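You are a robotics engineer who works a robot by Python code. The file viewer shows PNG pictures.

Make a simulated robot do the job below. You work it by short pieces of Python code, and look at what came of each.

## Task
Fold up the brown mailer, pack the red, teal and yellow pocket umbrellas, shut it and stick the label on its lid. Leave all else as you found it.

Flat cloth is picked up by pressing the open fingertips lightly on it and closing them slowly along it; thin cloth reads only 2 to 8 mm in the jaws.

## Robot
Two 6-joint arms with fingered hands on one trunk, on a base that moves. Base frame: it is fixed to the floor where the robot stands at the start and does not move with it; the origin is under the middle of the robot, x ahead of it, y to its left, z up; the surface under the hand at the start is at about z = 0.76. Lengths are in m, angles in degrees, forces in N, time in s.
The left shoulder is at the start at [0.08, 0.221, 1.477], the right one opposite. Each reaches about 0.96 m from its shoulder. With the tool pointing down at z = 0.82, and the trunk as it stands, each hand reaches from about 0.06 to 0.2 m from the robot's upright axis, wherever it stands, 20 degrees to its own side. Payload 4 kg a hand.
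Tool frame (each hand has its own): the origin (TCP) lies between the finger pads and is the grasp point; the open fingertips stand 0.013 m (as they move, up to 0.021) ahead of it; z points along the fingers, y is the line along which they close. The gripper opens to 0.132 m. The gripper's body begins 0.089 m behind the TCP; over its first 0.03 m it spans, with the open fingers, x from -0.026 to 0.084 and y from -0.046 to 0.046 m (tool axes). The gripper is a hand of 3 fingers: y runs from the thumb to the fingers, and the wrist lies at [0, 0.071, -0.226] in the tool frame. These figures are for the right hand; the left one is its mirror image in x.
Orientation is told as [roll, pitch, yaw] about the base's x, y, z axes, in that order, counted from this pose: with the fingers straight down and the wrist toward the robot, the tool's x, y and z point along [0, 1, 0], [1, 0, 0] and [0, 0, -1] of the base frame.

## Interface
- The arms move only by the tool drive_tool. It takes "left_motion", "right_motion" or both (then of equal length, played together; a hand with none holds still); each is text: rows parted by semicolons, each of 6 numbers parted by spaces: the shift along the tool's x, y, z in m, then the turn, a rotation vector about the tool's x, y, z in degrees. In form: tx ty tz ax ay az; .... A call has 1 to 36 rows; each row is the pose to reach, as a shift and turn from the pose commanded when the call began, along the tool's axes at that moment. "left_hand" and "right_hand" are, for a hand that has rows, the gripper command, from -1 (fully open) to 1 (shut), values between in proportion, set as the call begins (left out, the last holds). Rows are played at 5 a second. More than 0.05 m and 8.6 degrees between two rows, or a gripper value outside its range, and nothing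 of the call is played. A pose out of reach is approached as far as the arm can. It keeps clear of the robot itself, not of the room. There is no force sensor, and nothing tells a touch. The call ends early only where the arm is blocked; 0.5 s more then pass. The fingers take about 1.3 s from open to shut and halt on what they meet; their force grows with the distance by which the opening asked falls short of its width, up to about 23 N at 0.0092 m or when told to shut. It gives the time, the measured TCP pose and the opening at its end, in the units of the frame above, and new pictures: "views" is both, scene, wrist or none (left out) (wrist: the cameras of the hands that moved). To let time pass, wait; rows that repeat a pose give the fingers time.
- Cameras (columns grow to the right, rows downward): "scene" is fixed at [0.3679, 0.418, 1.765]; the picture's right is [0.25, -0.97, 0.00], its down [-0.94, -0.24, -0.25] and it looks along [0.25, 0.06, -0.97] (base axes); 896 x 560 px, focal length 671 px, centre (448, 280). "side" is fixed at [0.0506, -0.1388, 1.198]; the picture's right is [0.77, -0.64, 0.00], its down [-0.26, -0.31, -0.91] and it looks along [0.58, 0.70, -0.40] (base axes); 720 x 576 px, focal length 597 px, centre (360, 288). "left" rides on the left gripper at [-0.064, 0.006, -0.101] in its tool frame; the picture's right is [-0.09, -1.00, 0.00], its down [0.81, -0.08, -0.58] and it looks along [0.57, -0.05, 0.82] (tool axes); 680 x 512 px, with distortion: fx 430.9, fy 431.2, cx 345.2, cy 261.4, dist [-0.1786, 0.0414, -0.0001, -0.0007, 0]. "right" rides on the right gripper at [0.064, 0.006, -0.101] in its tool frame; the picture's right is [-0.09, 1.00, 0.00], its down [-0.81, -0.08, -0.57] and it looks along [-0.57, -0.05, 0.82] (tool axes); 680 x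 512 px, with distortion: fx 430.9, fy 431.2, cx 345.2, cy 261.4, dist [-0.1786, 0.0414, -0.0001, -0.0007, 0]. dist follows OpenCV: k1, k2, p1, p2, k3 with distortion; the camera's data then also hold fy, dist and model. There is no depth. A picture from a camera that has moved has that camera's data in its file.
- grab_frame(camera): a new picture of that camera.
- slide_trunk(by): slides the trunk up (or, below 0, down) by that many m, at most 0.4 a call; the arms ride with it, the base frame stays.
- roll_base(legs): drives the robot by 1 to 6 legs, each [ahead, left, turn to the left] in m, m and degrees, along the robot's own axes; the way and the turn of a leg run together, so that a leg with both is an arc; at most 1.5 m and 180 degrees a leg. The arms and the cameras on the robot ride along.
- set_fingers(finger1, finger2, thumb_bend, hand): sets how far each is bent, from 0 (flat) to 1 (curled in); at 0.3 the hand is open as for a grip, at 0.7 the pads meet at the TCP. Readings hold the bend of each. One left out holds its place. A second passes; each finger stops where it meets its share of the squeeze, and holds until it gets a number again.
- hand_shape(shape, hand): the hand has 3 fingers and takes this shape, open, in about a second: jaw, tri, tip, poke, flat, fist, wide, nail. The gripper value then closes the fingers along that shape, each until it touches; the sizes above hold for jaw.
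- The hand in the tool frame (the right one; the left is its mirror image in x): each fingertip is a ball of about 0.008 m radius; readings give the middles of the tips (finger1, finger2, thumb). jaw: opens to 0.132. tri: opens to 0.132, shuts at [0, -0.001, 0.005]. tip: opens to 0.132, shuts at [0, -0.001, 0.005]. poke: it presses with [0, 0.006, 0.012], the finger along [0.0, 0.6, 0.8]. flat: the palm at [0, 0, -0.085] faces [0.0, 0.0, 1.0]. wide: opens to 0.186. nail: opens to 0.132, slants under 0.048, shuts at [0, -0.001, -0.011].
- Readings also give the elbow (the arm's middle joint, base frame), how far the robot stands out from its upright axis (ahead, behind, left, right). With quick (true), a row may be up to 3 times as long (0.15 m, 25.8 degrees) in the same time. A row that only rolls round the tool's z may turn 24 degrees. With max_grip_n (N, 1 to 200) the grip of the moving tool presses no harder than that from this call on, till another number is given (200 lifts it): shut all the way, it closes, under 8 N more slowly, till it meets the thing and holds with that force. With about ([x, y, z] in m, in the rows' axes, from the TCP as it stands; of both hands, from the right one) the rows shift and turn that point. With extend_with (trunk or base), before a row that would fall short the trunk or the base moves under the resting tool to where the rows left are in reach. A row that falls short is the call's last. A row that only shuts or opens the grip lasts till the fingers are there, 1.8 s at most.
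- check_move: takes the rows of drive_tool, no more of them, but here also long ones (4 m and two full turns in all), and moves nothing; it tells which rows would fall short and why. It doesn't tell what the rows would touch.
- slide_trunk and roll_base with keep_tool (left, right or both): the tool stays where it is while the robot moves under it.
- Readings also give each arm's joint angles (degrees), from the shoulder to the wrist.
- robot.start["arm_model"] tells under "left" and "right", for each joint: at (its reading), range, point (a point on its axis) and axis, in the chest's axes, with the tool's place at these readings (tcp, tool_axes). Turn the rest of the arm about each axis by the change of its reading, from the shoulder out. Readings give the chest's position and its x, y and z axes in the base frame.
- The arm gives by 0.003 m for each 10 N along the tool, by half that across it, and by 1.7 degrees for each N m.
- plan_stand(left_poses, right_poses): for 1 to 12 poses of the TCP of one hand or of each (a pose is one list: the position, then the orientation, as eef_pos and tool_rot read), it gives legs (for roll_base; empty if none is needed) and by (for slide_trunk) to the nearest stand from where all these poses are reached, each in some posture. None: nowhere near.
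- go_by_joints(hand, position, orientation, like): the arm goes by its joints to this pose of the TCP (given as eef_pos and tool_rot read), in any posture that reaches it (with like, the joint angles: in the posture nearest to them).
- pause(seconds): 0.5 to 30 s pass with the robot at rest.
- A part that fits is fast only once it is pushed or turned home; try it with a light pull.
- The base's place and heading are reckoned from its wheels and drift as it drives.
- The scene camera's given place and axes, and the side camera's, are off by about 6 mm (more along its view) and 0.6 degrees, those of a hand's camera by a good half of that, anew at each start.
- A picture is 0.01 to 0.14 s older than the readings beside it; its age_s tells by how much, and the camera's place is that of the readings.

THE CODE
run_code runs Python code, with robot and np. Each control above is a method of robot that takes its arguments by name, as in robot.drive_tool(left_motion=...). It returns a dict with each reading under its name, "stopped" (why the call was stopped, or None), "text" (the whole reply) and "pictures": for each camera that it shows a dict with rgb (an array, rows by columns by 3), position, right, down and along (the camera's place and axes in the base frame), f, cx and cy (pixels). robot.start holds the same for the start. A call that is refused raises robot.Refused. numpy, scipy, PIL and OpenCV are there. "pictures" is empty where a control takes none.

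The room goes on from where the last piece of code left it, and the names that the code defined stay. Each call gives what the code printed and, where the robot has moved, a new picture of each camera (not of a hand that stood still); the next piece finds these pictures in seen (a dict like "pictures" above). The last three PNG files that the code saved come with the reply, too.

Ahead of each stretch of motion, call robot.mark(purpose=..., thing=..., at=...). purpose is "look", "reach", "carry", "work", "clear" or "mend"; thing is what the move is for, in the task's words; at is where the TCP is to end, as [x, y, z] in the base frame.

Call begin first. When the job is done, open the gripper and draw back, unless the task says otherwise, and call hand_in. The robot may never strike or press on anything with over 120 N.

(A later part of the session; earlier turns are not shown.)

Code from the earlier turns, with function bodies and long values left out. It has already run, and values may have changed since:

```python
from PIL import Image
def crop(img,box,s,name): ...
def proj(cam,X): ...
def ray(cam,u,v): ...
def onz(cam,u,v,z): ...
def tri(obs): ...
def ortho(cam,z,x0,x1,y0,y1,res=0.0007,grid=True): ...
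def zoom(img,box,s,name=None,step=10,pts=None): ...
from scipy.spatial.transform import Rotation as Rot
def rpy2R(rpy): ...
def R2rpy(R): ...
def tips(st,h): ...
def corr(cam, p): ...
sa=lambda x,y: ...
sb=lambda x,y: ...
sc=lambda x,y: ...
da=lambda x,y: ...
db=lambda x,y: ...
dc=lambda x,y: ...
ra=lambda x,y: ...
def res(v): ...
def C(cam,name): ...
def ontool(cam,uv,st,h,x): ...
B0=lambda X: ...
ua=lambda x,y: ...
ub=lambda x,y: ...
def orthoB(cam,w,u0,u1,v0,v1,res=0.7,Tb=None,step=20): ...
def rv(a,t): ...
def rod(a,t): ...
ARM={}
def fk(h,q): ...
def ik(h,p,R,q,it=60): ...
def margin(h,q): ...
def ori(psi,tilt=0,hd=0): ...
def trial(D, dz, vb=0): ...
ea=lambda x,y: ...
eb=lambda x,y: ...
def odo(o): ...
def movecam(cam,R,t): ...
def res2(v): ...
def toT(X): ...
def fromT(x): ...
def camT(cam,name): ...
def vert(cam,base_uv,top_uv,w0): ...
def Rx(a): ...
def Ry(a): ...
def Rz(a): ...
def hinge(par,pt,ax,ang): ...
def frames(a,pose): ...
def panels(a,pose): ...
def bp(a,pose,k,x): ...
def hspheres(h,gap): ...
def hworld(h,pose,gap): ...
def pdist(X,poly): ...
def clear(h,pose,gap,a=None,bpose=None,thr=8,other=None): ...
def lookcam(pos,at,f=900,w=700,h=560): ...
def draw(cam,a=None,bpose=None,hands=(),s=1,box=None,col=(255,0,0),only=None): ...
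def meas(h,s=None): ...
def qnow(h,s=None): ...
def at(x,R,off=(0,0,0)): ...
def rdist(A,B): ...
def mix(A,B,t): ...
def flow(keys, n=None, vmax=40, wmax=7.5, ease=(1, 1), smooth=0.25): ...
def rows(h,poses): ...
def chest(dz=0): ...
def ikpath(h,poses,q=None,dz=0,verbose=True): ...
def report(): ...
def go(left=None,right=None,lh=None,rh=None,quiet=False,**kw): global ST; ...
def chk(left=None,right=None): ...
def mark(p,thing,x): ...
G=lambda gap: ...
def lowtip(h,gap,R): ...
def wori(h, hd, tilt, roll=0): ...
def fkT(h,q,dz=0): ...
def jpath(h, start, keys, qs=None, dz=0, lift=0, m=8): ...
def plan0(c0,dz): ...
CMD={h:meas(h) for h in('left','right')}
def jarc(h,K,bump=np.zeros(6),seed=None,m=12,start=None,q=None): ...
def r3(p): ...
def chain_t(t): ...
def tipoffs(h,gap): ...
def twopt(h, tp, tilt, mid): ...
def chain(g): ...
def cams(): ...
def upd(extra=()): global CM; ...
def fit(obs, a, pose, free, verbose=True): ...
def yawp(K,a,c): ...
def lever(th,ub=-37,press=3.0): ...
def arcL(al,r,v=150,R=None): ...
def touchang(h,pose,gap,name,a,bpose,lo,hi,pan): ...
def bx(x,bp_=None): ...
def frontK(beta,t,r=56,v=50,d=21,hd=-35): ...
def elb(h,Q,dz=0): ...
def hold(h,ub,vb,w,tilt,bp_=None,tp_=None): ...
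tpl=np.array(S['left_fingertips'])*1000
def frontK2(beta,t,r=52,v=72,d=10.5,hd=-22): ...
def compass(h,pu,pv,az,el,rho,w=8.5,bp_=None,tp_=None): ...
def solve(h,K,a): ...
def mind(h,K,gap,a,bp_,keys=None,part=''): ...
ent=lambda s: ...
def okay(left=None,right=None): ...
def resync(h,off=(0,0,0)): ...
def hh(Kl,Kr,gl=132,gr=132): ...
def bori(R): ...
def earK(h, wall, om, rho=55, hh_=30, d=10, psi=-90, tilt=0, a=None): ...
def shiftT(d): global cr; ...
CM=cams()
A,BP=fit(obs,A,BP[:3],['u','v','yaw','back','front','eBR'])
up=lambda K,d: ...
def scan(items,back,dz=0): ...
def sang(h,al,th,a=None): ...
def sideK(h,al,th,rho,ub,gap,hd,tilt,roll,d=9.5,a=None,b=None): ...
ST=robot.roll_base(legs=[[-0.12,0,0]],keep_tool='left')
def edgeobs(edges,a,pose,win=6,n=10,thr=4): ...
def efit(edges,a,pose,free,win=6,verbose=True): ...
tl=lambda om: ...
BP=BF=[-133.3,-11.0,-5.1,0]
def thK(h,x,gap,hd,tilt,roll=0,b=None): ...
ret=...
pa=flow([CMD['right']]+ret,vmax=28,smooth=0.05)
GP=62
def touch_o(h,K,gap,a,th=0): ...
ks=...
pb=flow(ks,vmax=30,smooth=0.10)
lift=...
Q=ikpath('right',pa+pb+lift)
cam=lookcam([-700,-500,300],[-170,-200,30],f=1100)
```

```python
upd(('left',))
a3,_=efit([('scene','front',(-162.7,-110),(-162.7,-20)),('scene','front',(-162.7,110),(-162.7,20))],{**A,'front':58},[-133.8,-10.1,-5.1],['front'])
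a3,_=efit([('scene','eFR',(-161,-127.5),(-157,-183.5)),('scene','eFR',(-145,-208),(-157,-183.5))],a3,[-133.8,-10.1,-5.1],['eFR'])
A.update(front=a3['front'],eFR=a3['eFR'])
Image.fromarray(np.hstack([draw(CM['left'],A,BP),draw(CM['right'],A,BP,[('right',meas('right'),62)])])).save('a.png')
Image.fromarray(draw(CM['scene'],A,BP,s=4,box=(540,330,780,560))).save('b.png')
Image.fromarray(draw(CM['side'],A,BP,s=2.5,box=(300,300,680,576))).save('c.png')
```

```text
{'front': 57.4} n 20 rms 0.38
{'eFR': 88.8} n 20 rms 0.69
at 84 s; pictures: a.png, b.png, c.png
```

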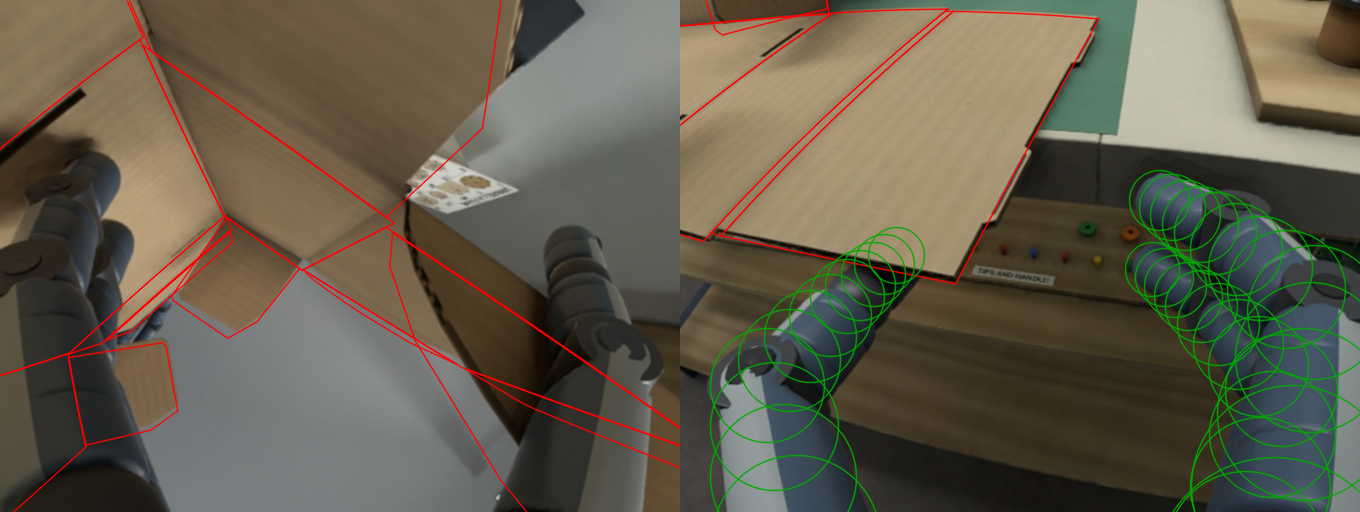

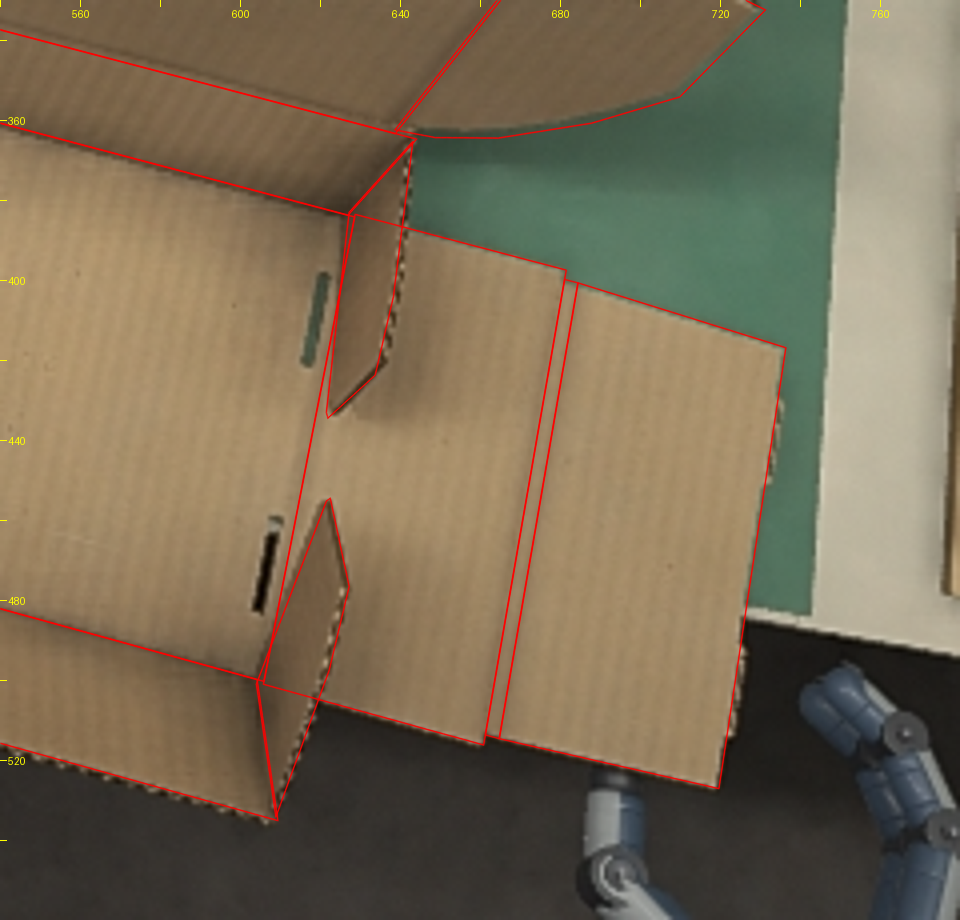

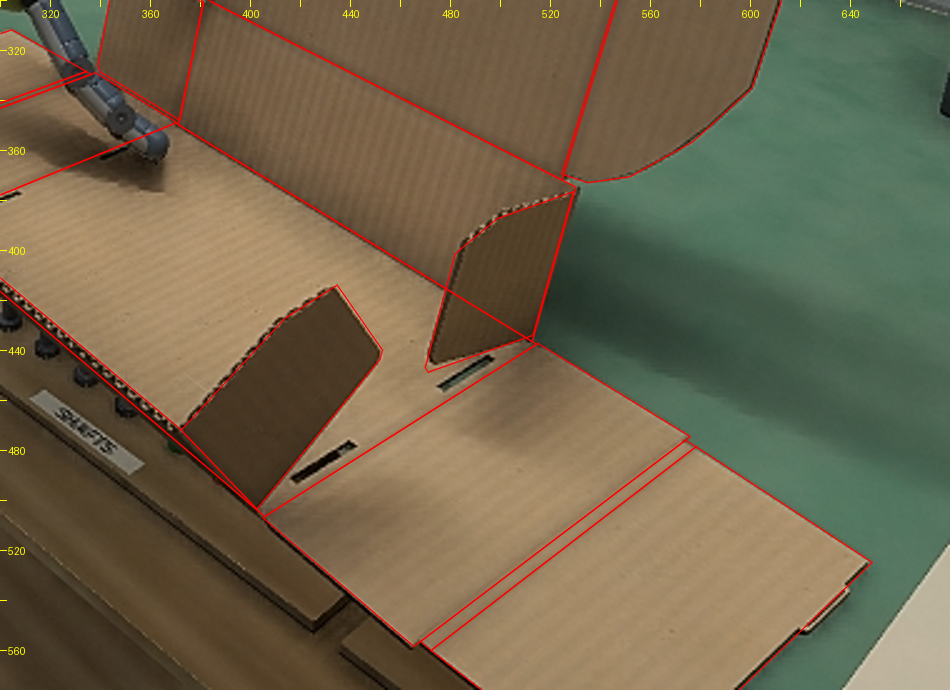

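```python
def tob(x,b=None): b=b or BF; return Rz(-b[2])@(np.array(x,float)-[b[0],b[1],0])
tl_=toT(tips(ST,'left')); print('left tips box',[tob(x).round(1) for x in tl_])
Km=meas('left'); print(solve('left',Km,{**A,'back':60,'wL':20}))
def rotabout(K,c,axis,ang):
    R=Rot.from_rotvec(np.array(axis,float)/np.linalg.norm(axis)*np.radians(ang)).as_matrix(); return R@(K[0]-c)+c,R@K[1]
vb=Rz(BF[2])@[0,1,0]
for ang in (0,-4,-8,-11,-14):
    K=rotabout(Km,tl_[0],vb,ang); a=solve('left',K,{**A,'back':60,'wL':20,'lid':0})
    print(ang,'back',a['back'],'wL',a['wL'],'thumb',tob(K[0]+K[1]@tpl[2]).round(0),'f2',tob(K[0]+K[1]@tpl[1]).round(0),clear('left',K,132,a,BF,10))
    ikpath('left',[K])
Image.fromarray(draw(CM['side'],A,BP,[('left',Km,132)],s=3,box=(220,130,480,400))).save('a.png')
```

```text
left tips box [array([ 51.1, 105.5,  13.3]), array([37.6, 89.5, 26.9]), array([145.7, 117. , 127.3])]
{'front': 57.36635660629249, 'back': np.float64(74.0), 'lid': -3, 'tuck': 0, 'eFL': 0, 'eFR': 88.83526793872377, 'eBL': 0, 'eBR': 89, 'oL': 0, 'oR': 0, 'rL': 0, 'rR': 0, 'iL': 0, 'iR': 0, 'wL': np.float64(50.0), 'wR': 0}
0 back 72.0 wL 50.0 thumb [146. 116. 127.] f2 [38. 89. 27.] base/f1tip:3 base/f1:5 lid/th:0 lid/thtip:9 wL/th:0 wL/thtip:9 table/f1tip:6 table/f1:8
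left 1 rows; end q [  9.  16.  58. 118. -51.  97.] margins [98. 82. 56. 46. 64. 75.] min|q6| 51 step 0 err 0.0001 elbow [-499.  223.  236.]
-4 back 76.0 wL 52.0 thumb [138. 116. 133.] f2 [37. 89. 26.] base/f1tip:3 base/f1:5 lid/th:0 lid/thtip:9 wL/th:1 wL/thtip:10 table/f1tip:6 table/f1:8
left 1 rows; end q [  9.  16.  57. 122. -54.  91.] margins [98. 82. 55. 42. 61. 81.] min|q6| 54 step 0 err 0.0000 elbow [-502.  223.  235.]
-8 back 80.0 wL 50.0 thumb [129. 116. 139.] f2 [36. 89. 25.] base/f1tip:3 base/f1:5 lid/th:1 lid/thtip:10 wL/th:0 table/f1tip:6 table/f1:8
left 1 rows; end q [ 10.  15.  56. 126. -58.  86.] margins [97. 81. 54. 38. 57. 86.] min|q6| 58 step 0 err 0.0001 elbow [-503.  223.  235.]
-11 back 83.0 wL 50.0 thumb [123. 116. 143.] f2 [36. 89. 24.] base/f1tip:3 base/f1:5 lid/th:1 wL/th:0 table/f1tip:6 table/f1:7
left 1 rows; end q [ 10.  15.  54. 128. -61.  83.] margins [97. 81. 52. 36. 54. 89.] min|q6| 61 step 0 err 0.0000 elbow [-503.  223.  235.]
-14 back 86.0 wL 50.0 thumb [116. 116. 147.] f2 [35. 89. 23.] base/f1tip:3 base/f1:4 lid/th:1 wL/th:1 table/f1tip:6 table/f1:7
left 1 rows; end q [ 10.  15.  53. 131. -64.  79.] margins [97. 81. 51. 33. 51. 93.] min|q6| 64 step 0 err 0.0000 elbow [-503.  224.  235.]
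at 84 s; pictures: a.png
```

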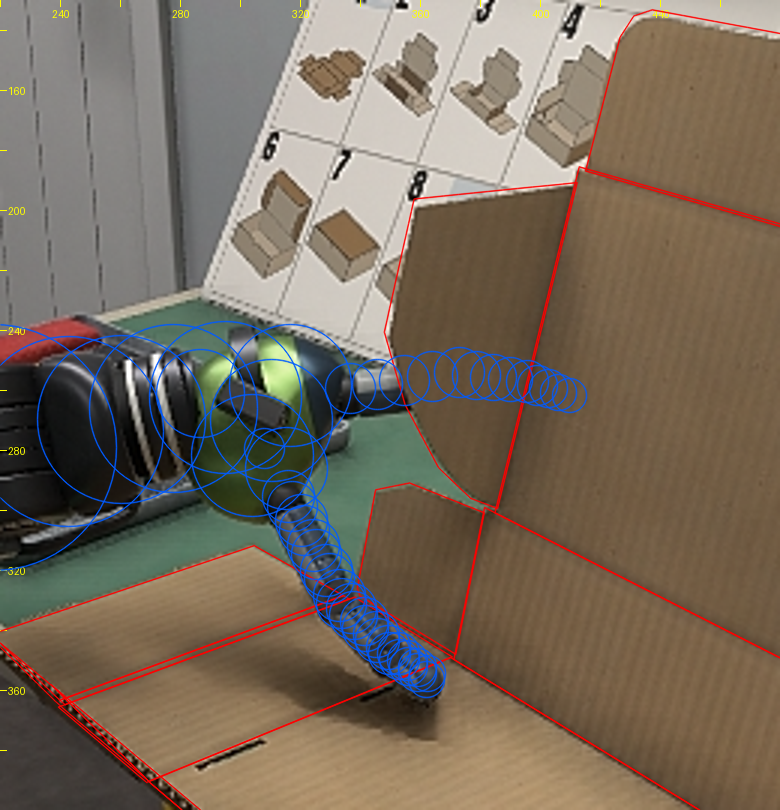

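```python
def tfK(h,T_,F_,zp,gap,b=None):
    # thumb ball at T_, fingers toward F_ (box coords, v mirrored by hand: give v positive), tool z near zp (inward positive)
    s=1 if h=='left' else -1; b=b or BF; m=np.array([1,s,1.])
    T_=np.array(T_,float)*m; F_=np.array(F_,float)*m; y=(F_-T_)/np.linalg.norm(F_-T_); z=np.array(zp,float)*[1,-s,1]; z=z-y*(y@z); z/=np.linalg.norm(z)
    return at(bx(T_,b),Rz(b[2])@np.stack([np.cross(y,z),y,z],1),tipoffs(h,gap)[2])
def btips(h,K,gap): return np.array([tob(K[0]+K[1]@o) for o in tipoffs(h,gap)]).round(0).tolist()
def thp(al,th,rho,ub,d=9.5):
    x=bp(sang('left',al,th),[0,0,0],'iL',[ub,215+rho,-d]); return x
A2={**A,'back':87,'lid':0}
GQ=90
keys={'l15':(thp(14,0,47,-62),(-62,340,10),(.9,.36,-.3),dict(al=14,th=0,front=57)),
'l35':(thp(35,0,46,-62),(-85,305,15),(.85,.42,-.35),dict(al=35,th=0,front=57)),
'l55':(thp(55,0,45,-62),(-115,240,25),(.8,.45,-.4),dict(al=55,th=0,front=57)),
'l72':(thp(72,0,43,-64),(-138,170,35),(.75,.45,-.45),dict(al=72,th=0,front=57)),
'B0':(thp(88,0,42,-66),(-140,110,50),(.7,.45,-.5),dict(al=88,th=0,front=57)),
'B1':(thp(91,10,44,-17),(-100,106,58),(.55,.5,-.65),dict(al=91,th=10,front=85)),
'C1':(thp(91,40,50,-13),(-100,106,58),(.45,.45,-.75),dict(al=91,th=40,front=85)),
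'C2':(thp(91,70,53,-7),(-100,106,58),(.35,.35,-.85),dict(al=91,th=70,front=85)),
'C3':(thp(91,95,53,-3),(-100,106,58),(.3,.25,-.9),dict(al=91,th=95,front=85)),
'D1':(thp(91,97,53,-25),(-102,142,58),(.3,.25,-.9),dict(al=91,th=97,front=85)),
'D2':(thp(91,97,53,-15),(-55,170,58),(.3,.25,-.9),dict(al=91,th=97,front=85))}
KK={}
for n,(T_,F_,zp,s_) in keys.items():
    K=KK[n]=tfK('right',T_,F_,zp,GQ); a=sang('right',s_['al'],s_['th'],{**A2,'front':s_['front']})
    print(n,K[0].round(0),btips('right',K,GQ),clear('right',K,GQ,a,BF,6))
Q=ikpath('right',list(KK.values())); print(Q.round(0)); print(np.abs(elb('right',Q)[0][:,1]+16).round(0))
```

```text
l15 [-227. -317.   16.] [[-57.0, -367.0, 17.0], [-66.0, -364.0, -5.0], [-62.0, -260.0, 23.0]] iR/th:-10 iR/thtip:0
l35 [-238. -286.   37.] [[-84.0, -329.0, 7.0], [-97.0, -314.0, -6.0], [-62.0, -243.0, 67.0]] iR/th:-10 iR/thtip:0
l55 [-247. -231.   61.] [[-114.0, -253.0, 16.0], [-126.0, -232.0, 17.0], [-62.0, -213.0, 101.0]] iR/th:-8 iR/thtip:0
l72 [-251. -178.   81.] [[-130.0, -181.0, 34.0], [-138.0, -160.0, 43.0], [-64.0, -179.0, 118.0]] iR/thtip:0 iR/th:1
B0 [-249. -131.   92.] [[-134.0, -121.0, 47.0], [-138.0, -101.0, 59.0], [-66.0, -144.0, 126.0]] front/f2tip:3 iR/thtip:0 iR/th:2
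B1 [-203. -126.   98.] [[-93.0, -117.0, 55.0], [-98.0, -97.0, 67.0], [-17.0, -130.0, 129.0]] front/f1tip:-6 front/f2tip:-3 front/f1:-2 front/f2:1 eFR/f1:2 eFR/f1tip:2 oR/f1tip:5 oR/f1:6 iR/thtip:0 iR/th:3
C1 [-199. -111.   98.] [[-92.0, -116.0, 57.0], [-99.0, -95.0, 65.0], [-13.0, -102.0, 128.0]] front/f1tip:-8 front/f1:-4 front/f2tip:-1 front/f2:3 eFR/f1:1 eFR/f1tip:2 oR/f1:5 oR/f1tip:5 iR/thtip:0 iR/th:4
C2 [-195. -100.   88.] [[-93.0, -116.0, 56.0], [-102.0, -94.0, 61.0], [-7.0, -79.0, 110.0]] front/f1tip:-7 front/f1:-4 front/f2tip:2 front/f2:4 eFR/f1:1 eFR/f1tip:3 oR/f1:5 oR/f1tip:6 iR/thtip:-1 iR/th:4
C3 [-193.  -96.   76.] [[-95.0, -117.0, 56.0], [-104.0, -95.0, 59.0], [-3.0, -72.0, 87.0]] front/f1tip:-4 front/f1:-2 front/f2tip:4 eFR/f1:2 eFR/f1tip:3 iR/thtip:-1 iR/th:4
D1 [-206. -112.   75.] [[-93.0, -150.0, 58.0], [-109.0, -132.0, 57.0], [-25.0, -72.0, 85.0]] iR/thtip:-1 iR/th:4
D2 [-179. -127.   76.] [[-43.0, -172.0, 60.0], [-64.0, -162.0, 56.0], [-15.0, -72.0, 85.0]] iR/thtip:-1 iR/th:4
right 11 rows; end q [ -4.  -1. 108. 221.  70. -63.] margins [ 73.  37.  33. -61.  43.  90.] min|q6| 3 step 107 err 0.0001 elbow [-611. -237.  210.]
[[ 34. -17.  91.  84. -72.   8.]
 [ 31. -20. 100.  92. -65.  48.]
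 [ 22. -25. 107.  99. -48.  79.]
 [  6. -29. 111. 118. -22.  82.]
 [-15. -29. 112. 225. -15. -13.]
 [-10. -22. 112. 177.   3.  32.]
 [ -9. -18. 114. 216.  16. -16.]
 [-11. -12. 114. 200.  35.  -8.]
 [-15.  -5. 112. 189.  52.  -1.]
 [-10.  -5. 113. 205.  59. -32.]
 [ -4.  -1. 108. 221.  70. -63.]]
[181. 173. 175. 206. 260. 239. 234. 230. 221. 222. 221.]
at 84 s; pictures: none, as the robot has not moved
```

```python
print(ARM['right']['lim'])
def fam(h,T_,F_,gap,phi):
    # phi: 0 = tool z as steeply down as it can be, + = leaning inward (toward the box's middle / forward)
    s=1 if h=='left' else -1; m=np.array([1,s,1.]); T2=np.array(T_,float)*m; F2=np.array(F_,float)*m; y=(F2-T2)/np.linalg.norm(F2-T2)
    z0=np.array([0,0,-1.]); z0-=y*(y@z0); z0/=np.linalg.norm(z0); e=np.cross(z0,y)*(-s)*-1
    z=np.cos(np.radians(phi))*z0+np.sin(np.radians(phi))*e
    return at(bx(T2),Rz(BF[2])@np.stack([np.cross(y,z),y,z],1),tipoffs(h,gap)[2]),z
for n in ('l35','l55','l72','B0','B1','C2','C3','D1','D2'):
    T_,F_,zp,s_=keys[n]; a=sang('right',s_['al'],s_['th'],{**A2,'front':s_['front']}); print(n)
    for phi in (-10,10,30,50,70,90):
        K,z=fam('right',T_,F_,GQ,phi); q=ikpath('right',[K],q=[15,0,95,65,-70,80],verbose=False); E,_=elb('right',q); p,R=fkT('right',q[0])
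        print('   ',phi,z.round(2),q[0].round(0),'elb %.0f'%abs(E[0][1]+16),'err %.0f'%np.linalg.norm(p-K[0]),clear('right',K,GQ,a,BF,0))
```

```text
[[-107.  107.]
 [ -66.  124.]
 [   2.  147.]
 [-164.  164.]
 [-115.  115.]
 [-172.  172.]]
l35
    -10 [ 0.05  0.63 -0.77] [  33.    9.   79.   77. -105.   92.] elb 275 err 0 iR/th:-9
    10 [ 0.37  0.51 -0.77] [ 34.  -4.  93.  79. -92.  81.] elb 231 err 0 iR/th:-10
    30 [ 0.65  0.33 -0.68] [ 34. -15. 100.  84. -76.  64.] elb 189 err 0 iR/th:-10
    50 [ 0.86  0.11 -0.51] [ 28. -23.  99.  99. -59.  37.] elb 170 err 0 iR/th:-10
    70 [ 0.95 -0.13 -0.27] [ 15. -24.  90. 133. -48.  -7.] elb 190 err 0 iR/th:-10
    90 [ 0.94 -0.35 -0.  ] [ -1. -18.  73. 172. -59. -52.] elb 223 err 0 iR/th:-11
l55
    -10 [ 0.61  0.51 -0.61] [ 27. -21. 104.  97. -59.  87.] elb 177 err 0 iR/th:-5
    10 [ 0.77  0.2  -0.61] [ 11. -29. 109. 112. -29.  59.] elb 192 err 0 iR/th:-11
    30 [ 0.83 -0.13 -0.54] [-14. -29. 106. 217. -22. -54.] elb 256 err 0 iR/th:-10
    50 [ 0.8  -0.45 -0.4 ] [-32. -22.  96.  62.  53.  91.] elb 276 err 0 iR/th:-8
    70 [ 0.67 -0.71 -0.21] [-38. -10.  79.  62.  76.  81.] elb 240 err 0 iR/th:-9
    90 [ 0.46 -0.89 -0.  ] [-38.   5.  53.  58.  96.  78.] elb 181 err 0 front/body:-18 front/neck:-6 eFR/body:-12 iR/th:-10
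l72
    -10 [ 0.75  0.08 -0.66] [-22. -29. 115.  85.  26. 103.] elb 276 err 0 iR/th:-6
    10 [ 0.71 -0.26 -0.66] [-38. -21. 110.  91.  57.  84.] elb 282 err 0 iR/th:-11
    30 [ 0.58 -0.57 -0.58] [-44. -10.  97.  87.  78.  73.] elb 240 err 0 iR/th:-9
    50 [ 0.38 -0.82 -0.43] [-45.   2.  79.  82.  93.  67.] elb 185 err 0 iR/th:-10
    70 [ 0.14 -0.96 -0.23] [-42.  17.  52.  77. 107.  66.] elb 128 err 0 front/f2:-11 front/neck:-6 front/wrist:-6 front/body:-3 iR/th:-10
    90 [-0.12 -0.99 -0.  ] [-38.  43.  -2.  85. 123.  84.] elb 52 err 29 base/wrist:-17 front/wrist:-45 front/neck:-41 front/f1:-12 front/f2:-10 front/body:-5 iR/th:-10
B0
    -10 [ 0.68 -0.13 -0.72] [-43. -17. 112.  99.  65.  89.] elb 273 err 0 iR/th:-4
    10 [ 0.54 -0.44 -0.72] [-47.  -6. 102. -83. -84. 256.] elb 222 err 0 iR/th:-10
    30 [ 0.32 -0.7  -0.63] [-47.   6.  85. -88. -98. 248.] elb 166 err 0 iR/th:-10
    50 [ 0.07 -0.88 -0.47] [ -45.   19.   61.  -91. -110.  244.] elb 113 err 0 front/f2:-3 iR/th:-9
    70 [-0.18 -0.95 -0.25] [ -41.   46.    5.  -83. -120.  263.] elb 32 err 9 front/wrist:-19 front/f2:-8 eFL/wrist:-16 iR/th:-9
    90 [-0.42 -0.91 -0.  ] [ -38.   34.   27.  -98. -130.  236.] elb 78 err 68 base/wrist:-18 front/f2:-10 front/wrist:-8 front/f1:-7 eFL/wrist:-2 oL/wrist:-9 iR/th:-8 table/wrist:-15
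B1
    -10 [ 0.65 -0.   -0.76] [-32. -15. 113. -69. -48. 257.] elb 253 err 0 front/f2tip:-6 front/f2:-2 front/f1tip:-2
    10 [ 0.56 -0.34 -0.76] [-40.  -4. 103. -76. -70. 249.] elb 217 err 0 front/f2tip:-9 front/f2:-5 iR/th:-7
    30 [ 0.4  -0.63 -0.67] [-43.   7.  87. -84. -86. 243.] elb 167 err 0 front/f2tip:-9 front/f2:-8 iR/th:-10
    50 [ 0.19 -0.85 -0.5 ] [-43.  20.  63. -91. -99. 241.] elb 115 err 0 front/f2:-9 front/f2tip:-8 iR/th:-10
    70 [-0.05 -0.96 -0.26] [ -41.   47.    5.  -89. -111.  259.] elb 31 err 7 front/wrist:-25 front/f2:-11 front/f2tip:-8 front/neck:-4 eFL/wrist:-22 iR/th:-9
    90 [-0.27 -0.96 -0.  ] [ -38.   38.   21. -100. -123.  236.] elb 66 err 77 base/wrist:-9 front/wrist:-16 front/f2:-10 front/f1:-9 front/f2tip:-9 eFL/wrist:-15 oL/wrist:-7 iR/th:-8 table/wrist:-6
C2
    -10 [ 0.4   0.3  -0.87] [-14. -12. 115.  10. -35. 179.] elb 232 err 0 front/f1tip:-7 front/f1:-4 iR/thtip:-1
    10 [ 0.49 -0.04 -0.87] [-29. -10. 113. -36. -42. 208.] elb 236 err 0 front/f1tip:-5 front/f1:-2 front/f2tip:0 iR/thtip:0
    30 [ 0.53 -0.37 -0.76] [-40.  -4. 103. -64. -57. 220.] elb 216 err 0 front/f1tip:-3 front/f2tip:-2 iR/thtip:0
    50 [ 0.5  -0.65 -0.57] [-46.   4.  87. -82. -71. 223.] elb 177 err 0 front/f2tip:-4 front/f1tip:-1 front/f2:-1 iR/thtip:0
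    70 [ 0.42 -0.86 -0.3 ] [-48.  15.  63. -96. -83. 227.] elb 127 err 0 front/f2tip:-6 front/box:-5 front/f2:-3
    90 [ 0.28 -0.96 -0.  ] [ -47.   34.   19. -105.  -99.  239.] elb 51 err 7 front/neck:-30 front/body:-20 front/box:-13 front/f2tip:-7 front/f2:-5 iR/th:-7
C3
    -10 [ 0.19  0.25 -0.95] [-13.  -5. 112.  12. -52. 178.] elb 221 err 0 front/f1tip:-4 front/f1:-2 iR/thtip:-1
    10 [ 0.31 -0.08 -0.95] [-26.  -4. 111. -21. -54. 192.] elb 217 err 0 front/f1tip:-3 front/f1:-1 iR/thtip:-1
    30 [ 0.39 -0.39 -0.83] [-37.  -0. 102. -48. -61. 203.] elb 201 err 0 front/f1tip:-2 iR/thtip:-1
    50 [ 0.42 -0.66 -0.62] [-44.   6.  87. -70. -69. 209.] elb 171 err 0 front/f1tip:-1 iR/thtip:0
    70 [ 0.4  -0.86 -0.33] [-48.  14.  65. -88. -78. 215.] elb 131 err 0 front/f2tip:-1 iR/thtip:0
    90 [ 0.33 -0.94 -0.  ] [ -48.   30.   25. -102.  -90.  228.] elb 62 err 0 front/body:-30 front/neck:-29 front/box:-10 front/f2tip:-2
D1
    -10 [ 0.06  0.29 -0.95] [ -4.  -2. 109.  38. -66. 146.] elb 221 err 0 iR/thtip:-1
    10 [ 0.3   0.04 -0.95] [-16.  -8. 115.  13. -54. 152.] elb 226 err 0 iR/thtip:-1
    30 [ 0.5  -0.22 -0.84] [-29. -10. 113. -21. -44. 170.] elb 237 err 0 iR/thtip:-1
    50 [ 0.64 -0.46 -0.62] [-40.  -9. 104. -59. -46. 192.] elb 237 err 0 iR/thtip:0
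    70 [ 0.7  -0.64 -0.33] [-47.  -5.  88. -88. -55. 208.] elb 218 err 0 iR/thtip:0
    90 [ 0.68 -0.74 -0.  ] [-49.   3.  66.  70.  67.  39.] elb 180 err 0 front/th:-9
D2
    -10 [-0.07  0.29 -0.96] [  1.  10.  94.  52. -86. 123.] elb 227 err 0 iR/thtip:-1
    10 [ 0.25  0.16 -0.96] [ -4.  -0. 107.  42. -71. 117.] elb 221 err 0 iR/thtip:-1
    30 [ 0.54  0.01 -0.84] [-12. -10. 112.  30. -49. 112.] elb 228 err 0 iR/thtip:0
    50 [ 0.77 -0.14 -0.62] [-22. -16. 109.   9. -23. 119.] elb 245 err 0 iR/thtip:0
    70 [ 0.9  -0.28 -0.33] [-30. -16.  98.  82.  13.  34.] elb 255 err 0 iR/thtip:0
    90 [ 0.93 -0.38 -0.  ] [-35. -10.  80.  39.  37.  65.] elb 239 err 0 front/th:-6 iR/th:-1
at 84 s; pictures: none, as the robot has not moved
```

```python
for n in ('l35','l55','l72','B0','B1','C2','C3','D1','D2'):
    T_,F_,zp,s_=keys[n]; a=sang('right',s_['al'],s_['th'],{**A2,'front':s_['front']}); print(n)
    for phi in (-20,-35,-50,-65,-80):
        K,z=fam('right',T_,F_,GQ,phi); q=ikpath('right',[K],q=[20,0,95,65,-80,120],verbose=False); E,_=elb('right',q); p,R=fkT('right',q[0])
        print('   ',phi,z.round(2),q[0].round(0),'elb %.0f'%abs(E[0][1]+16),'err %.0f'%np.linalg.norm(p-K[0]),clear('right',K,GQ,a,BF,0))
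```

```text
l35
    -20 [-0.12  0.66 -0.74] [  31.   15.   69.   77. -111.   96.] elb 295 err 0 iR/th:-10
    -35 [-0.36  0.67 -0.64] [  29.   27.   47.   75. -117.   96.] elb 324 err 0 iR/th:-10 gears/cam:-4
    -50 [-0.58  0.64 -0.51] [  26.   48.    4.   64. -119.   82.] elb 360 err 19 iR/th:-11 gears/wrist:-6 gears/cam:-3
    -65 [-0.76  0.56 -0.33] [  23.   50.   -1.   59. -126.   84.] elb 351 err 65 iR/th:-9 gears/wrist:-46 gears/neck:-28 gears/body:-22 table/cam:-2
    -80 [-0.89  0.44 -0.14] [  20.   42.   16.   62. -141.   97.] elb 324 err 103 iR/th:-5 gears/wrist:-58 gears/neck:-45 gears/body:-15 table/wrist:-35 table/cam:-21 table/neck:-11 table/f1:-2
l55
    -20 [ 0.5   0.64 -0.58] [ 31. -15.  99.  96. -70.  94.] elb 190 err 0 iR/th:-2 iR/thtip:0
    -35 [ 0.31  0.81 -0.51] [ 33.  -6.  88.  98. -84. 102.] elb 221 err 0 iR/thtip:0
    -50 [ 0.1   0.91 -0.4 ] [ 33.   4.  73. 100. -96. 106.] elb 257 err 0 iR/thtip:0
    -65 [-0.12  0.96 -0.26] [  31.   15.   52.  102. -107.  107.] elb 293 err 0 iR/thtip:0
    -80 [-0.33  0.94 -0.11] [  28.   39.    4.   95. -120.   90.] elb 351 err 12 iR/thtip:0
l72
    -20 [ 0.74  0.26 -0.63] [-10. -30. 115.  47.   8. 147.] elb 248 err 0 iR/th:-2
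    -35 [ 0.67  0.5  -0.55] [  7. -28. 110. 116. -25.  85.] elb 202 err 0 iR/thtip:0
    -50 [ 0.57  0.7  -0.43] [ 20. -23. 102. 111. -49.  99.] elb 185 err 0 iR/thtip:0
    -65 [ 0.42  0.86 -0.28] [ 25. -15.  90. 114. -67. 105.] elb 197 err 0 iR/thtip:0
    -80 [ 0.25  0.96 -0.12] [ 27.  -5.  75. 118. -81. 109.] elb 224 err 0 iR/thtip:-1
B0
    -20 [ 0.73  0.04 -0.69] [-38. -23. 115. -82. -52. 278.] elb 288 err 0 
    -35 [ 0.75  0.28 -0.6 ] [-27. -28. 115.  87.  30. 119.] elb 285 err 0 iR/thtip:0
    -50 [ 0.72  0.51 -0.47] [-11. -29. 110. 199. -14.  15.] elb 250 err 0 iR/thtip:0
    -65 [ 0.64  0.7  -0.31] [  3. -26. 102. 143. -31.  79.] elb 215 err 0 iR/thtip:0
    -80 [ 0.52  0.84 -0.13] [ 11. -19.  90. 136. -52.  94.] elb 204 err 0 iR/thtip:0
B1
    -20 [ 0.67  0.17 -0.72] [-26. -19. 115. -65. -34. 261.] elb 258 err 0 front/f2tip:-5 front/f1tip:-3 front/f2:-1 iR/thtip:0
    -35 [ 0.66  0.41 -0.63] [-14. -22. 113. -52. -10. 259.] elb 246 err 0 front/f1tip:-5 front/f2tip:-3 front/f1:-1 iR/thtip:0
    -50 [ 0.6   0.63 -0.5 ] [ -2. -21. 107. 109. -15. 107.] elb 224 err 0 front/f1tip:-7 front/f1:-3 front/f2tip:-1 iR/thtip:0
    -65 [ 0.51  0.8  -0.33] [  7. -16.  98. 118. -37. 107.] elb 213 err 0 front/f1tip:-9 front/f1:-5 iR/thtip:0
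    -80 [ 0.38  0.92 -0.13] [ 12.  -9.  84. 125. -55. 108.] elb 217 err 0 front/f1tip:-9 front/f1:-7 eFR/f1:-1 iR/thtip:-1
C2
    -20 [ 0.33  0.45 -0.83] [ -7. -11. 113.  34. -37. 163.] elb 227 err 0 front/f1tip:-7 front/f1:-5 iR/thtip:-1
    -35 [ 0.21  0.66 -0.72] [  2.  -8. 106.  61. -46. 148.] elb 222 err 0 front/f1tip:-8 front/f1:-6 eFR/f1:-2 iR/thtip:-1
    -50 [ 0.08  0.82 -0.57] [  8.  -3.  95.  80. -57. 140.] elb 225 err 0 front/f1tip:-8 front/f1:-7 eFR/f1:-4 iR/thtip:0
    -65 [-0.06  0.93 -0.37] [ 11.   3.  81.  94. -68. 136.] elb 235 err 0 front/f1tip:-8 front/f1:-7 eFR/f1:-5 oR/f1:-1 iR/thtip:0
    -80 [-0.19  0.97 -0.15] [ 12.  11.  61. 105. -79. 132.] elb 248 err 0 front/f1tip:-7 front/f1:-7 eFR/f1:-7 oR/f1:-4 iR/thtip:0
C3
    -20 [ 0.12  0.41 -0.91] [ -7.  -4. 109.  28. -53. 170.] elb 222 err 0 front/f1tip:-4 front/f1:-3 iR/thtip:-1
    -35 [ 0.02  0.61 -0.79] [  1.  -2. 102.  50. -57. 161.] elb 224 err 0 front/f1tip:-4 front/f1:-3 eFR/f1:-1 iR/thtip:0
    -50 [-0.09  0.78 -0.62] [  7.   2.  92.  68. -63. 154.] elb 230 err 0 front/f1tip:-4 front/f1:-3 eFR/f1:-2 iR/thtip:0
    -65 [-0.2   0.89 -0.41] [ 10.   7.  77.  83. -70. 149.] elb 239 err 0 front/f1:-3 front/f1tip:-3 eFR/f1:-3 iR/thtip:0
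    -80 [-0.28  0.94 -0.17] [ 11.  14.  59.  97. -77. 143.] elb 250 err 0 front/f1:-4 front/f1tip:-2 eFR/f1:-4 oR/f1:-1
D1
    -20 [-0.06  0.41 -0.91] [  0.   2. 103.  48. -72. 145.] elb 224 err 0 iR/thtip:0
    -35 [-0.24  0.56 -0.79] [  5.   7.  92.  60. -79. 145.] elb 232 err 0 iR/thtip:0
    -50 [-0.4   0.67 -0.62] [  8.  14.  77.  71. -86. 144.] elb 243 err 0 iR/thtip:0
    -65 [-0.53  0.74 -0.41] [ 10.  21.  58.  81. -91. 142.] elb 255 err 0 iR/thtip:0
    -80 [-0.63  0.76 -0.17] [ 10.  37.  21.  87. -97. 131.] elb 272 err 0 gears/wrist:-6
D2
    -20 [-0.23  0.34 -0.91] [  3.  16.  85.  57. -92. 125.] elb 232 err 0 iR/thtip:0
    -35 [-0.46  0.4  -0.79] [  4.  24.  68.  63. -98. 127.] elb 241 err 0 iR/thtip:0 wR/cam:-2
    -50 [-0.65  0.43 -0.62] [   5.   36.   42.   68. -102.  125.] elb 250 err 0 iR/thtip:0 wR/neck:-9
    -65 [-0.8   0.44 -0.41] [   6.   41.   28.   71. -105.  126.] elb 254 err 24 iR/thtip:0 wR/neck:-26 wR/body:-6
    -80 [-0.9   0.41 -0.17] [   6.   40.   27.   76. -112.  134.] elb 254 err 68 oR/body:-2 rR/body:-2 iR/body:-1 wR/body:-19 wR/neck:-17 wR/box:-2
at 84 s; pictures: none, as the robot has not moved
```

```python
def ushift(h,K,gap,a,pan=('front',),part='f',want=0.0):
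    n,c,r=hworld(h,K,gap); m=np.array([x.startswith(part) for x in n]); P_=panels(a,BF); e=Rz(BF[2])@[1,0,0]
    for x in np.arange(-40,40,0.5):
        if min((pdist(c[m]+e*x,P_[k])-r[m]-0.9).min() for k in pan)<want: return (K[0]+e*x,K[1]),x
def propK(al,th,rho,ub,F_,phi,beta=85,want=0):
    K,z=fam('right',thp(al,th,rho,ub),F_,GQ,phi); K,x=ushift('right',K,GQ,{**A2,'front':beta},want=want); return K
KB0=fam('right',thp(87,0,42,-66),(-140,112,46),GQ,-78)[0]
KB1=propK(91,8,44,-22,(-104,104,54),-70)
KC=[propK(91,th,rho,ub,(-104,104,54),phi) for th,rho,ub,phi in((25,47,-20,-66),(45,50,-16,-60),(62,52,-12,-53),(78,53,-10,-46),(92,53,-8,-38))]
L=[sideK('right',al,0,rho,ub,g,hd,t,r) for al,rho,ub,g,hd,t,r in((0,48,-64,70,20,74,0),(13,48,-63,85,21,72,0),(27,47,-60,GQ,25,69,-3),(42,46,-58,GQ,33,66,-14),(56,45,-58,GQ,45,68,-38),(68,44,-60,GQ,56,73,-70),(78,43,-63,GQ,62,79,-104))]
names=['L%d'%i for i in range(len(L))]+['B0','B1']+['C%d'%i for i in range(len(KC))]
allK=L+[KB0,KB1]+KC
Q=ikpath('right',allK); E=np.abs(elb('right',Q)[0][:,1]+16).round(0)
for n,K,q,e in zip(names,allK,Q,E):
    print(n,btips('right',K,GQ),q.round(0),e, touch_o('right',K,GQ,A) if n[0]=='L' or n=='B0' else '', clear('right',K,GQ,{**A2,'front':57 if n[0]=='L' or n=='B0' else 85,'oR':170},BF,10))
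```

```text
right 14 rows; end q [  3.  -4. 102.  57. -55. 156.] margins [68. 46. 45. 27. 10. 16.] min|q6| 41 step 33 err 0.0001 elbow [-631. -240.  208.]
L0 [[-27.0, -352.0, 2.0], [-33.0, -355.0, -21.0], [-67.0, -254.0, -10.0]] [ 38.  -6.  75.  77. -91. -11.] 224.0 (np.float64(2.0), 'th', 35) table/f1tip:6
L1 [[-22.0, -357.0, 32.0], [-29.0, -360.0, 9.0], [-64.0, -259.0, 21.0]] [ 39.  -6.  83.  75. -93.  -3.] 221.0 (np.float64(16.0), 'th', 34) 
L2 [[-12.0, -348.0, 57.0], [-20.0, -350.0, 35.0], [-60.0, -252.0, 51.0]] [ 37.  -5.  88.  75. -97.   7.] 225.0 (np.float64(29.0), 'th', 34) 
L3 [[-4.0, -326.0, 67.0], [-15.0, -326.0, 46.0], [-58.0, -234.0, 80.0]] [  35.   -2.   88.   79. -102.   20.] 236.0 (np.float64(44.0), 'th', 33) 
L4 [[-8.0, -290.0, 50.0], [-23.0, -284.0, 32.0], [-58.0, -211.0, 102.0]] [  33.    1.   80.   92. -105.   34.] 247.0 (np.float64(56.0), 'th', 34) 
L5 [[-36.0, -237.0, 24.0], [-56.0, -226.0, 16.0], [-60.0, -187.0, 116.0]] [  29.    0.   72.  109. -100.   55.] 243.0 (np.float64(68.0), 'thtip', 38) 
L6 [[-85.0, -177.0, 18.0], [-105.0, -165.0, 24.0], [-63.0, -166.0, 123.0]] [ 24.  -7.  75. 123. -85.  78.] 221.0 (np.float64(78.0), 'thtip', 38) 
B0 [[-128.0, -119.0, 43.0], [-141.0, -108.0, 60.0], [-66.0, -147.0, 126.0]] [ 11. -20.  91. 137. -51.  91.] 203.0 (np.float64(87.0), 'thtip', 38) front/f1tip:4 front/f2tip:5 front/f1:7 front/f2:9 eFR/f1tip:6 eFR/f1:7
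B1 [[-99.0, -112.0, 51.0], [-110.0, -99.0, 68.0], [-29.0, -131.0, 129.0]] [  8. -17.  95. 126. -41. 101.] 211.0  front/f1tip:0 front/f1:3 front/f2tip:10 eFR/f1:8 eFR/f1tip:9
C0 [[-98.0, -110.0, 51.0], [-112.0, -98.0, 67.0], [-27.0, -116.0, 131.0]] [ 10. -13.  94. 115. -48. 109.] 213.0  front/f1tip:0 front/f1:2 eFR/f1:8
C1 [[-98.0, -109.0, 50.0], [-112.0, -97.0, 66.0], [-23.0, -98.0, 126.0]] [ 11.  -9.  93. 102. -54. 121.] 218.0  front/f1tip:0 front/f1:2 eFR/f1:7
C2 [[-98.0, -108.0, 49.0], [-112.0, -96.0, 65.0], [-18.0, -84.0, 116.0]] [  9.  -7.  96.  88. -55. 132.] 222.0  front/f1tip:0 front/f1:1 eFR/f1:5
C3 [[-98.0, -110.0, 47.0], [-110.0, -96.0, 63.0], [-13.0, -76.0, 103.0]] [  6.  -5.  98.  74. -55. 143.] 223.0  front/f1tip:0 front/f1:1 eFR/f1:4
C4 [[-98.0, -112.0, 47.0], [-109.0, -95.0, 61.0], [-8.0, -72.0, 90.0]] [  3.  -4. 102.  57. -55. 156.] 224.0  front/f1tip:0 front/f1:1 front/f2tip:9 front/f2:10 eFR/f1:3 eFR/f1tip:9
at 84 s; pictures: none, as the robot has not moved
```

```python
GQ=98
L=[sideK('right',al,0,rho,ub,g,hd,t,r) for al,rho,ub,g,hd,t,r in((13,40,-66,GQ,20,72,0),(27,44,-62,GQ,24,69,-3),(42,45,-59,GQ,32,66,-14),(56,45,-58,GQ,45,68,-38),(67,44,-60,GQ,56,73,-70),(76,43,-62,GQ,61,78,-104))]
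KL7=fam('right',thp(82,0,42,-65),(-138,150,35),GQ,-72)[0]
KB0=fam('right',thp(86,0,41,-66),(-142,114,44),GQ,-78)[0]
pl=flow([CMD['right']]+L+[KL7,KB0],vmax=24,wmax=8,smooth=0.06)
Q=ikpath('right',pl); E=np.abs(elb('right',Q)[0][:,1]+16).round(0)
for K,q,e in zip(pl,Q,E): print(btips('right',K,GQ),q.round(0),e,touch_o('right',K,GQ,A),clear('right',K,GQ,{**A2,'front':57,'oR':170},BF,10))
print(clear('right',CMD['right'],GQ,A,BF,10))
KLr=rotabout(CMD['left'],tl_[0]+[0,0,-10],vb,-11)
pL=flow([CMD['left'],KLr],n=8)
print(len(pl),okay(left=pL,right=pl))
```

```text
right 22 rows; end q [ 12. -20.  91. 136. -52.  92.] margins [69. 46. 56. 28. 10. 70.] min|q6| 52 step 9 err 0.0001 elbow [-735. -218.  220.]
[[-26.0, -354.0, 3.0], [-32.0, -356.0, -20.0], [-69.0, -247.0, -8.0]] [ 38.  -6.  76.  76. -90. -10.] 222.0 (np.float64(2.0), 'th', 35) table/f1tip:5 table/f1:10
[[-24.0, -358.0, 20.0], [-31.0, -360.0, -3.0], [-67.0, -251.0, 8.0]] [ 38.  -7.  81.  76. -91.  -5.] 219.0 (np.float64(10.0), 'th', 35) table/f2tip:10
[[-18.0, -357.0, 41.0], [-26.0, -360.0, 18.0], [-64.0, -252.0, 32.0]] [ 38.  -7.  86.  75. -94.   1.] 220.0 (np.float64(22.0), 'th', 34) 
[[-10.0, -349.0, 57.0], [-19.0, -350.0, 35.0], [-61.0, -245.0, 57.0]] [ 37.  -5.  88.  76. -98.  10.] 226.0 (np.float64(33.0), 'th', 34) 
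[[-4.0, -335.0, 64.0], [-15.0, -335.0, 42.0], [-59.0, -234.0, 77.0]] [  35.   -3.   88.   79. -101.   18.] 233.0 (np.float64(43.0), 'th', 34) 
[[-3.0, -322.0, 58.0], [-16.0, -320.0, 38.0], [-59.0, -225.0, 87.0]] [  35.   -1.   86.   83. -103.   24.] 239.0 (np.float64(48.0), 'th', 34) 
[[-4.0, -309.0, 51.0], [-18.0, -305.0, 32.0], [-59.0, -218.0, 95.0]] [  34.   -0.   82.   88. -104.   29.] 244.0 (np.float64(52.0), 'th', 34) 
[[-5.0, -295.0, 45.0], [-21.0, -290.0, 27.0], [-58.0, -211.0, 102.0]] [  33.    1.   79.   92. -105.   34.] 248.0 (np.float64(56.0), 'thtip', 38) 
[[-12.0, -282.0, 36.0], [-29.0, -275.0, 21.0], [-59.0, -204.0, 107.0]] [  32.    1.   77.   96. -104.   40.] 248.0 (np.float64(59.0), 'thtip', 38) 
[[-19.0, -269.0, 28.0], [-38.0, -260.0, 15.0], [-60.0, -199.0, 110.0]] [  31.    1.   75.  101. -103.   45.] 248.0 (np.float64(62.0), 'thtip', 38) 
[[-27.0, -255.0, 21.0], [-47.0, -245.0, 11.0], [-60.0, -194.0, 113.0]] [  30.    1.   72.  105. -102.   50.] 247.0 (np.float64(65.0), 'thtip', 38) 
[[-37.0, -240.0, 15.0], [-57.0, -230.0, 7.0], [-60.0, -189.0, 115.0]] [  29.    1.   71.  109. -100.   55.] 244.0 (np.float64(67.0), 'thtip', 38) 
[[-48.0, -227.0, 12.0], [-69.0, -215.0, 8.0], [-61.0, -184.0, 118.0]] [ 28.  -1.  72. 112. -97.  61.] 238.0 (np.float64(69.0), 'thtip', 38) 
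[[-61.0, -213.0, 10.0], [-81.0, -201.0, 9.0], [-61.0, -180.0, 120.0]] [ 27.  -3.  73. 115. -93.  66.] 232.0 (np.float64(72.0), 'thtip', 38) 
[[-73.0, -199.0, 9.0], [-94.0, -187.0, 11.0], [-61.0, -175.0, 121.0]] [ 26.  -5.  74. 118. -89.  72.] 226.0 (np.float64(74.0), 'thtip', 38) 
[[-86.0, -185.0, 10.0], [-106.0, -172.0, 15.0], [-62.0, -171.0, 122.0]] [ 25.  -7.  75. 121. -85.  77.] 220.0 (np.float64(75.0), 'thtip', 38) 
[[-99.0, -174.0, 14.0], [-119.0, -163.0, 22.0], [-63.0, -167.0, 123.0]] [ 24.  -8.  78. 121. -81.  85.] 216.0 (np.float64(77.0), 'thtip', 38) 
[[-113.0, -165.0, 20.0], [-131.0, -154.0, 31.0], [-63.0, -163.0, 124.0]] [ 23. -10.  81. 120. -77.  93.] 212.0 (np.float64(79.0), 'thtip', 38) 
[[-127.0, -155.0, 27.0], [-144.0, -146.0, 41.0], [-65.0, -158.0, 124.0]] [ 23. -11.  83. 119. -73. 102.] 209.0 (np.float64(81.0), 'thtip', 38) 
[[-132.0, -139.0, 32.0], [-147.0, -129.0, 47.0], [-65.0, -154.0, 124.0]] [ 19. -15.  87. 124. -64. 100.] 202.0 (np.float64(83.0), 'thtip', 38) 
[[-133.0, -127.0, 35.0], [-147.0, -116.0, 51.0], [-65.0, -151.0, 125.0]] [ 15. -18.  89. 131. -57.  96.] 201.0 (np.float64(85.0), 'thtip', 38) 
[[-134.0, -120.0, 36.0], [-147.0, -108.0, 53.0], [-66.0, -149.0, 125.0]] [ 12. -20.  91. 136. -52.  92.] 202.0 (np.float64(86.0), 'thtip', 38) 
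iR/th:4 iR/thtip:9 table/f1tip:6 table/f1:10
22 True
at 84 s; pictures: scene, side
```

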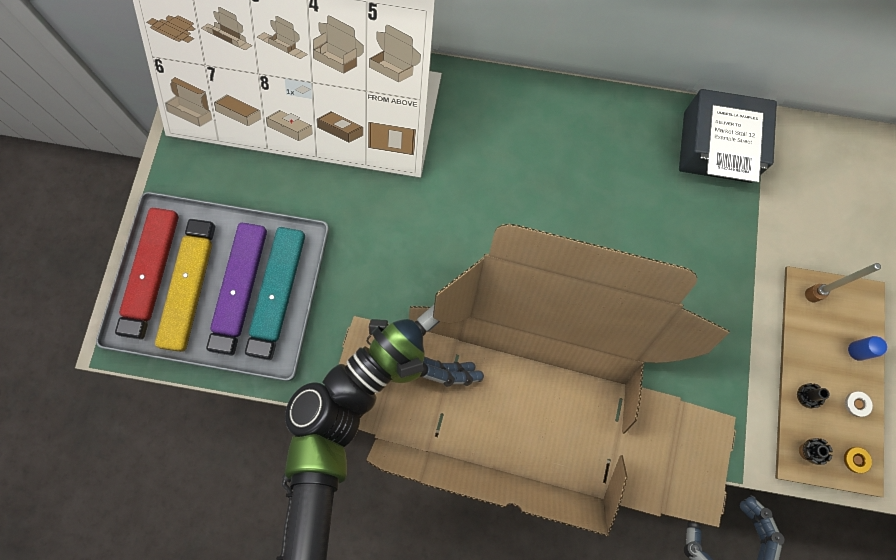

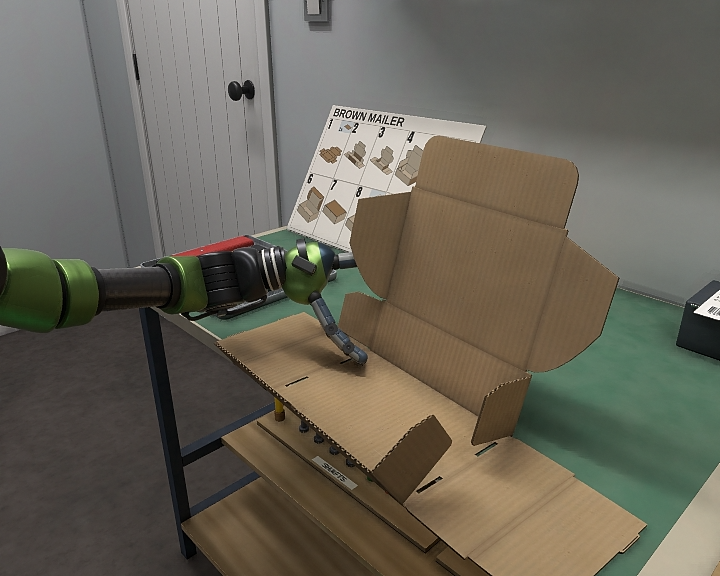

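```python
pl1=flow([CMD['right']]+L[:4],vmax=24,wmax=8,smooth=0.06)
print(len(pl1))
mark('work','right side wall of the mailer',pl1[-1][0])
go(left=pL,right=pl1,rh=G(GQ))
```

```text
9
left tcp [-42.8  90.5  79.7] off [ 1.6 -3.2  8.9] rot off 1.8 gap 131.2 q [  9.  14.  56. 129. -60.  82.] tips [[-71.6, 88.0, 11.5], [-88.7, 73.5, 22.4], [0.4, 93.8, 141.5]]
right tcp [-191.2 -263.1   70. ] off [ 2.7 -1.7 -0.8] rot off 0.2 gap 96.1 q [  34.    1.   79.   92. -105.   34.] tips [[-160.7, -305.3, 45.5], [-176.8, -299.0, 27.5], [-207.4, -217.6, 101.9]]
t 86.9 stopped None chest z 1.3472
at 87 s; pictures: scene, right, left, side
```

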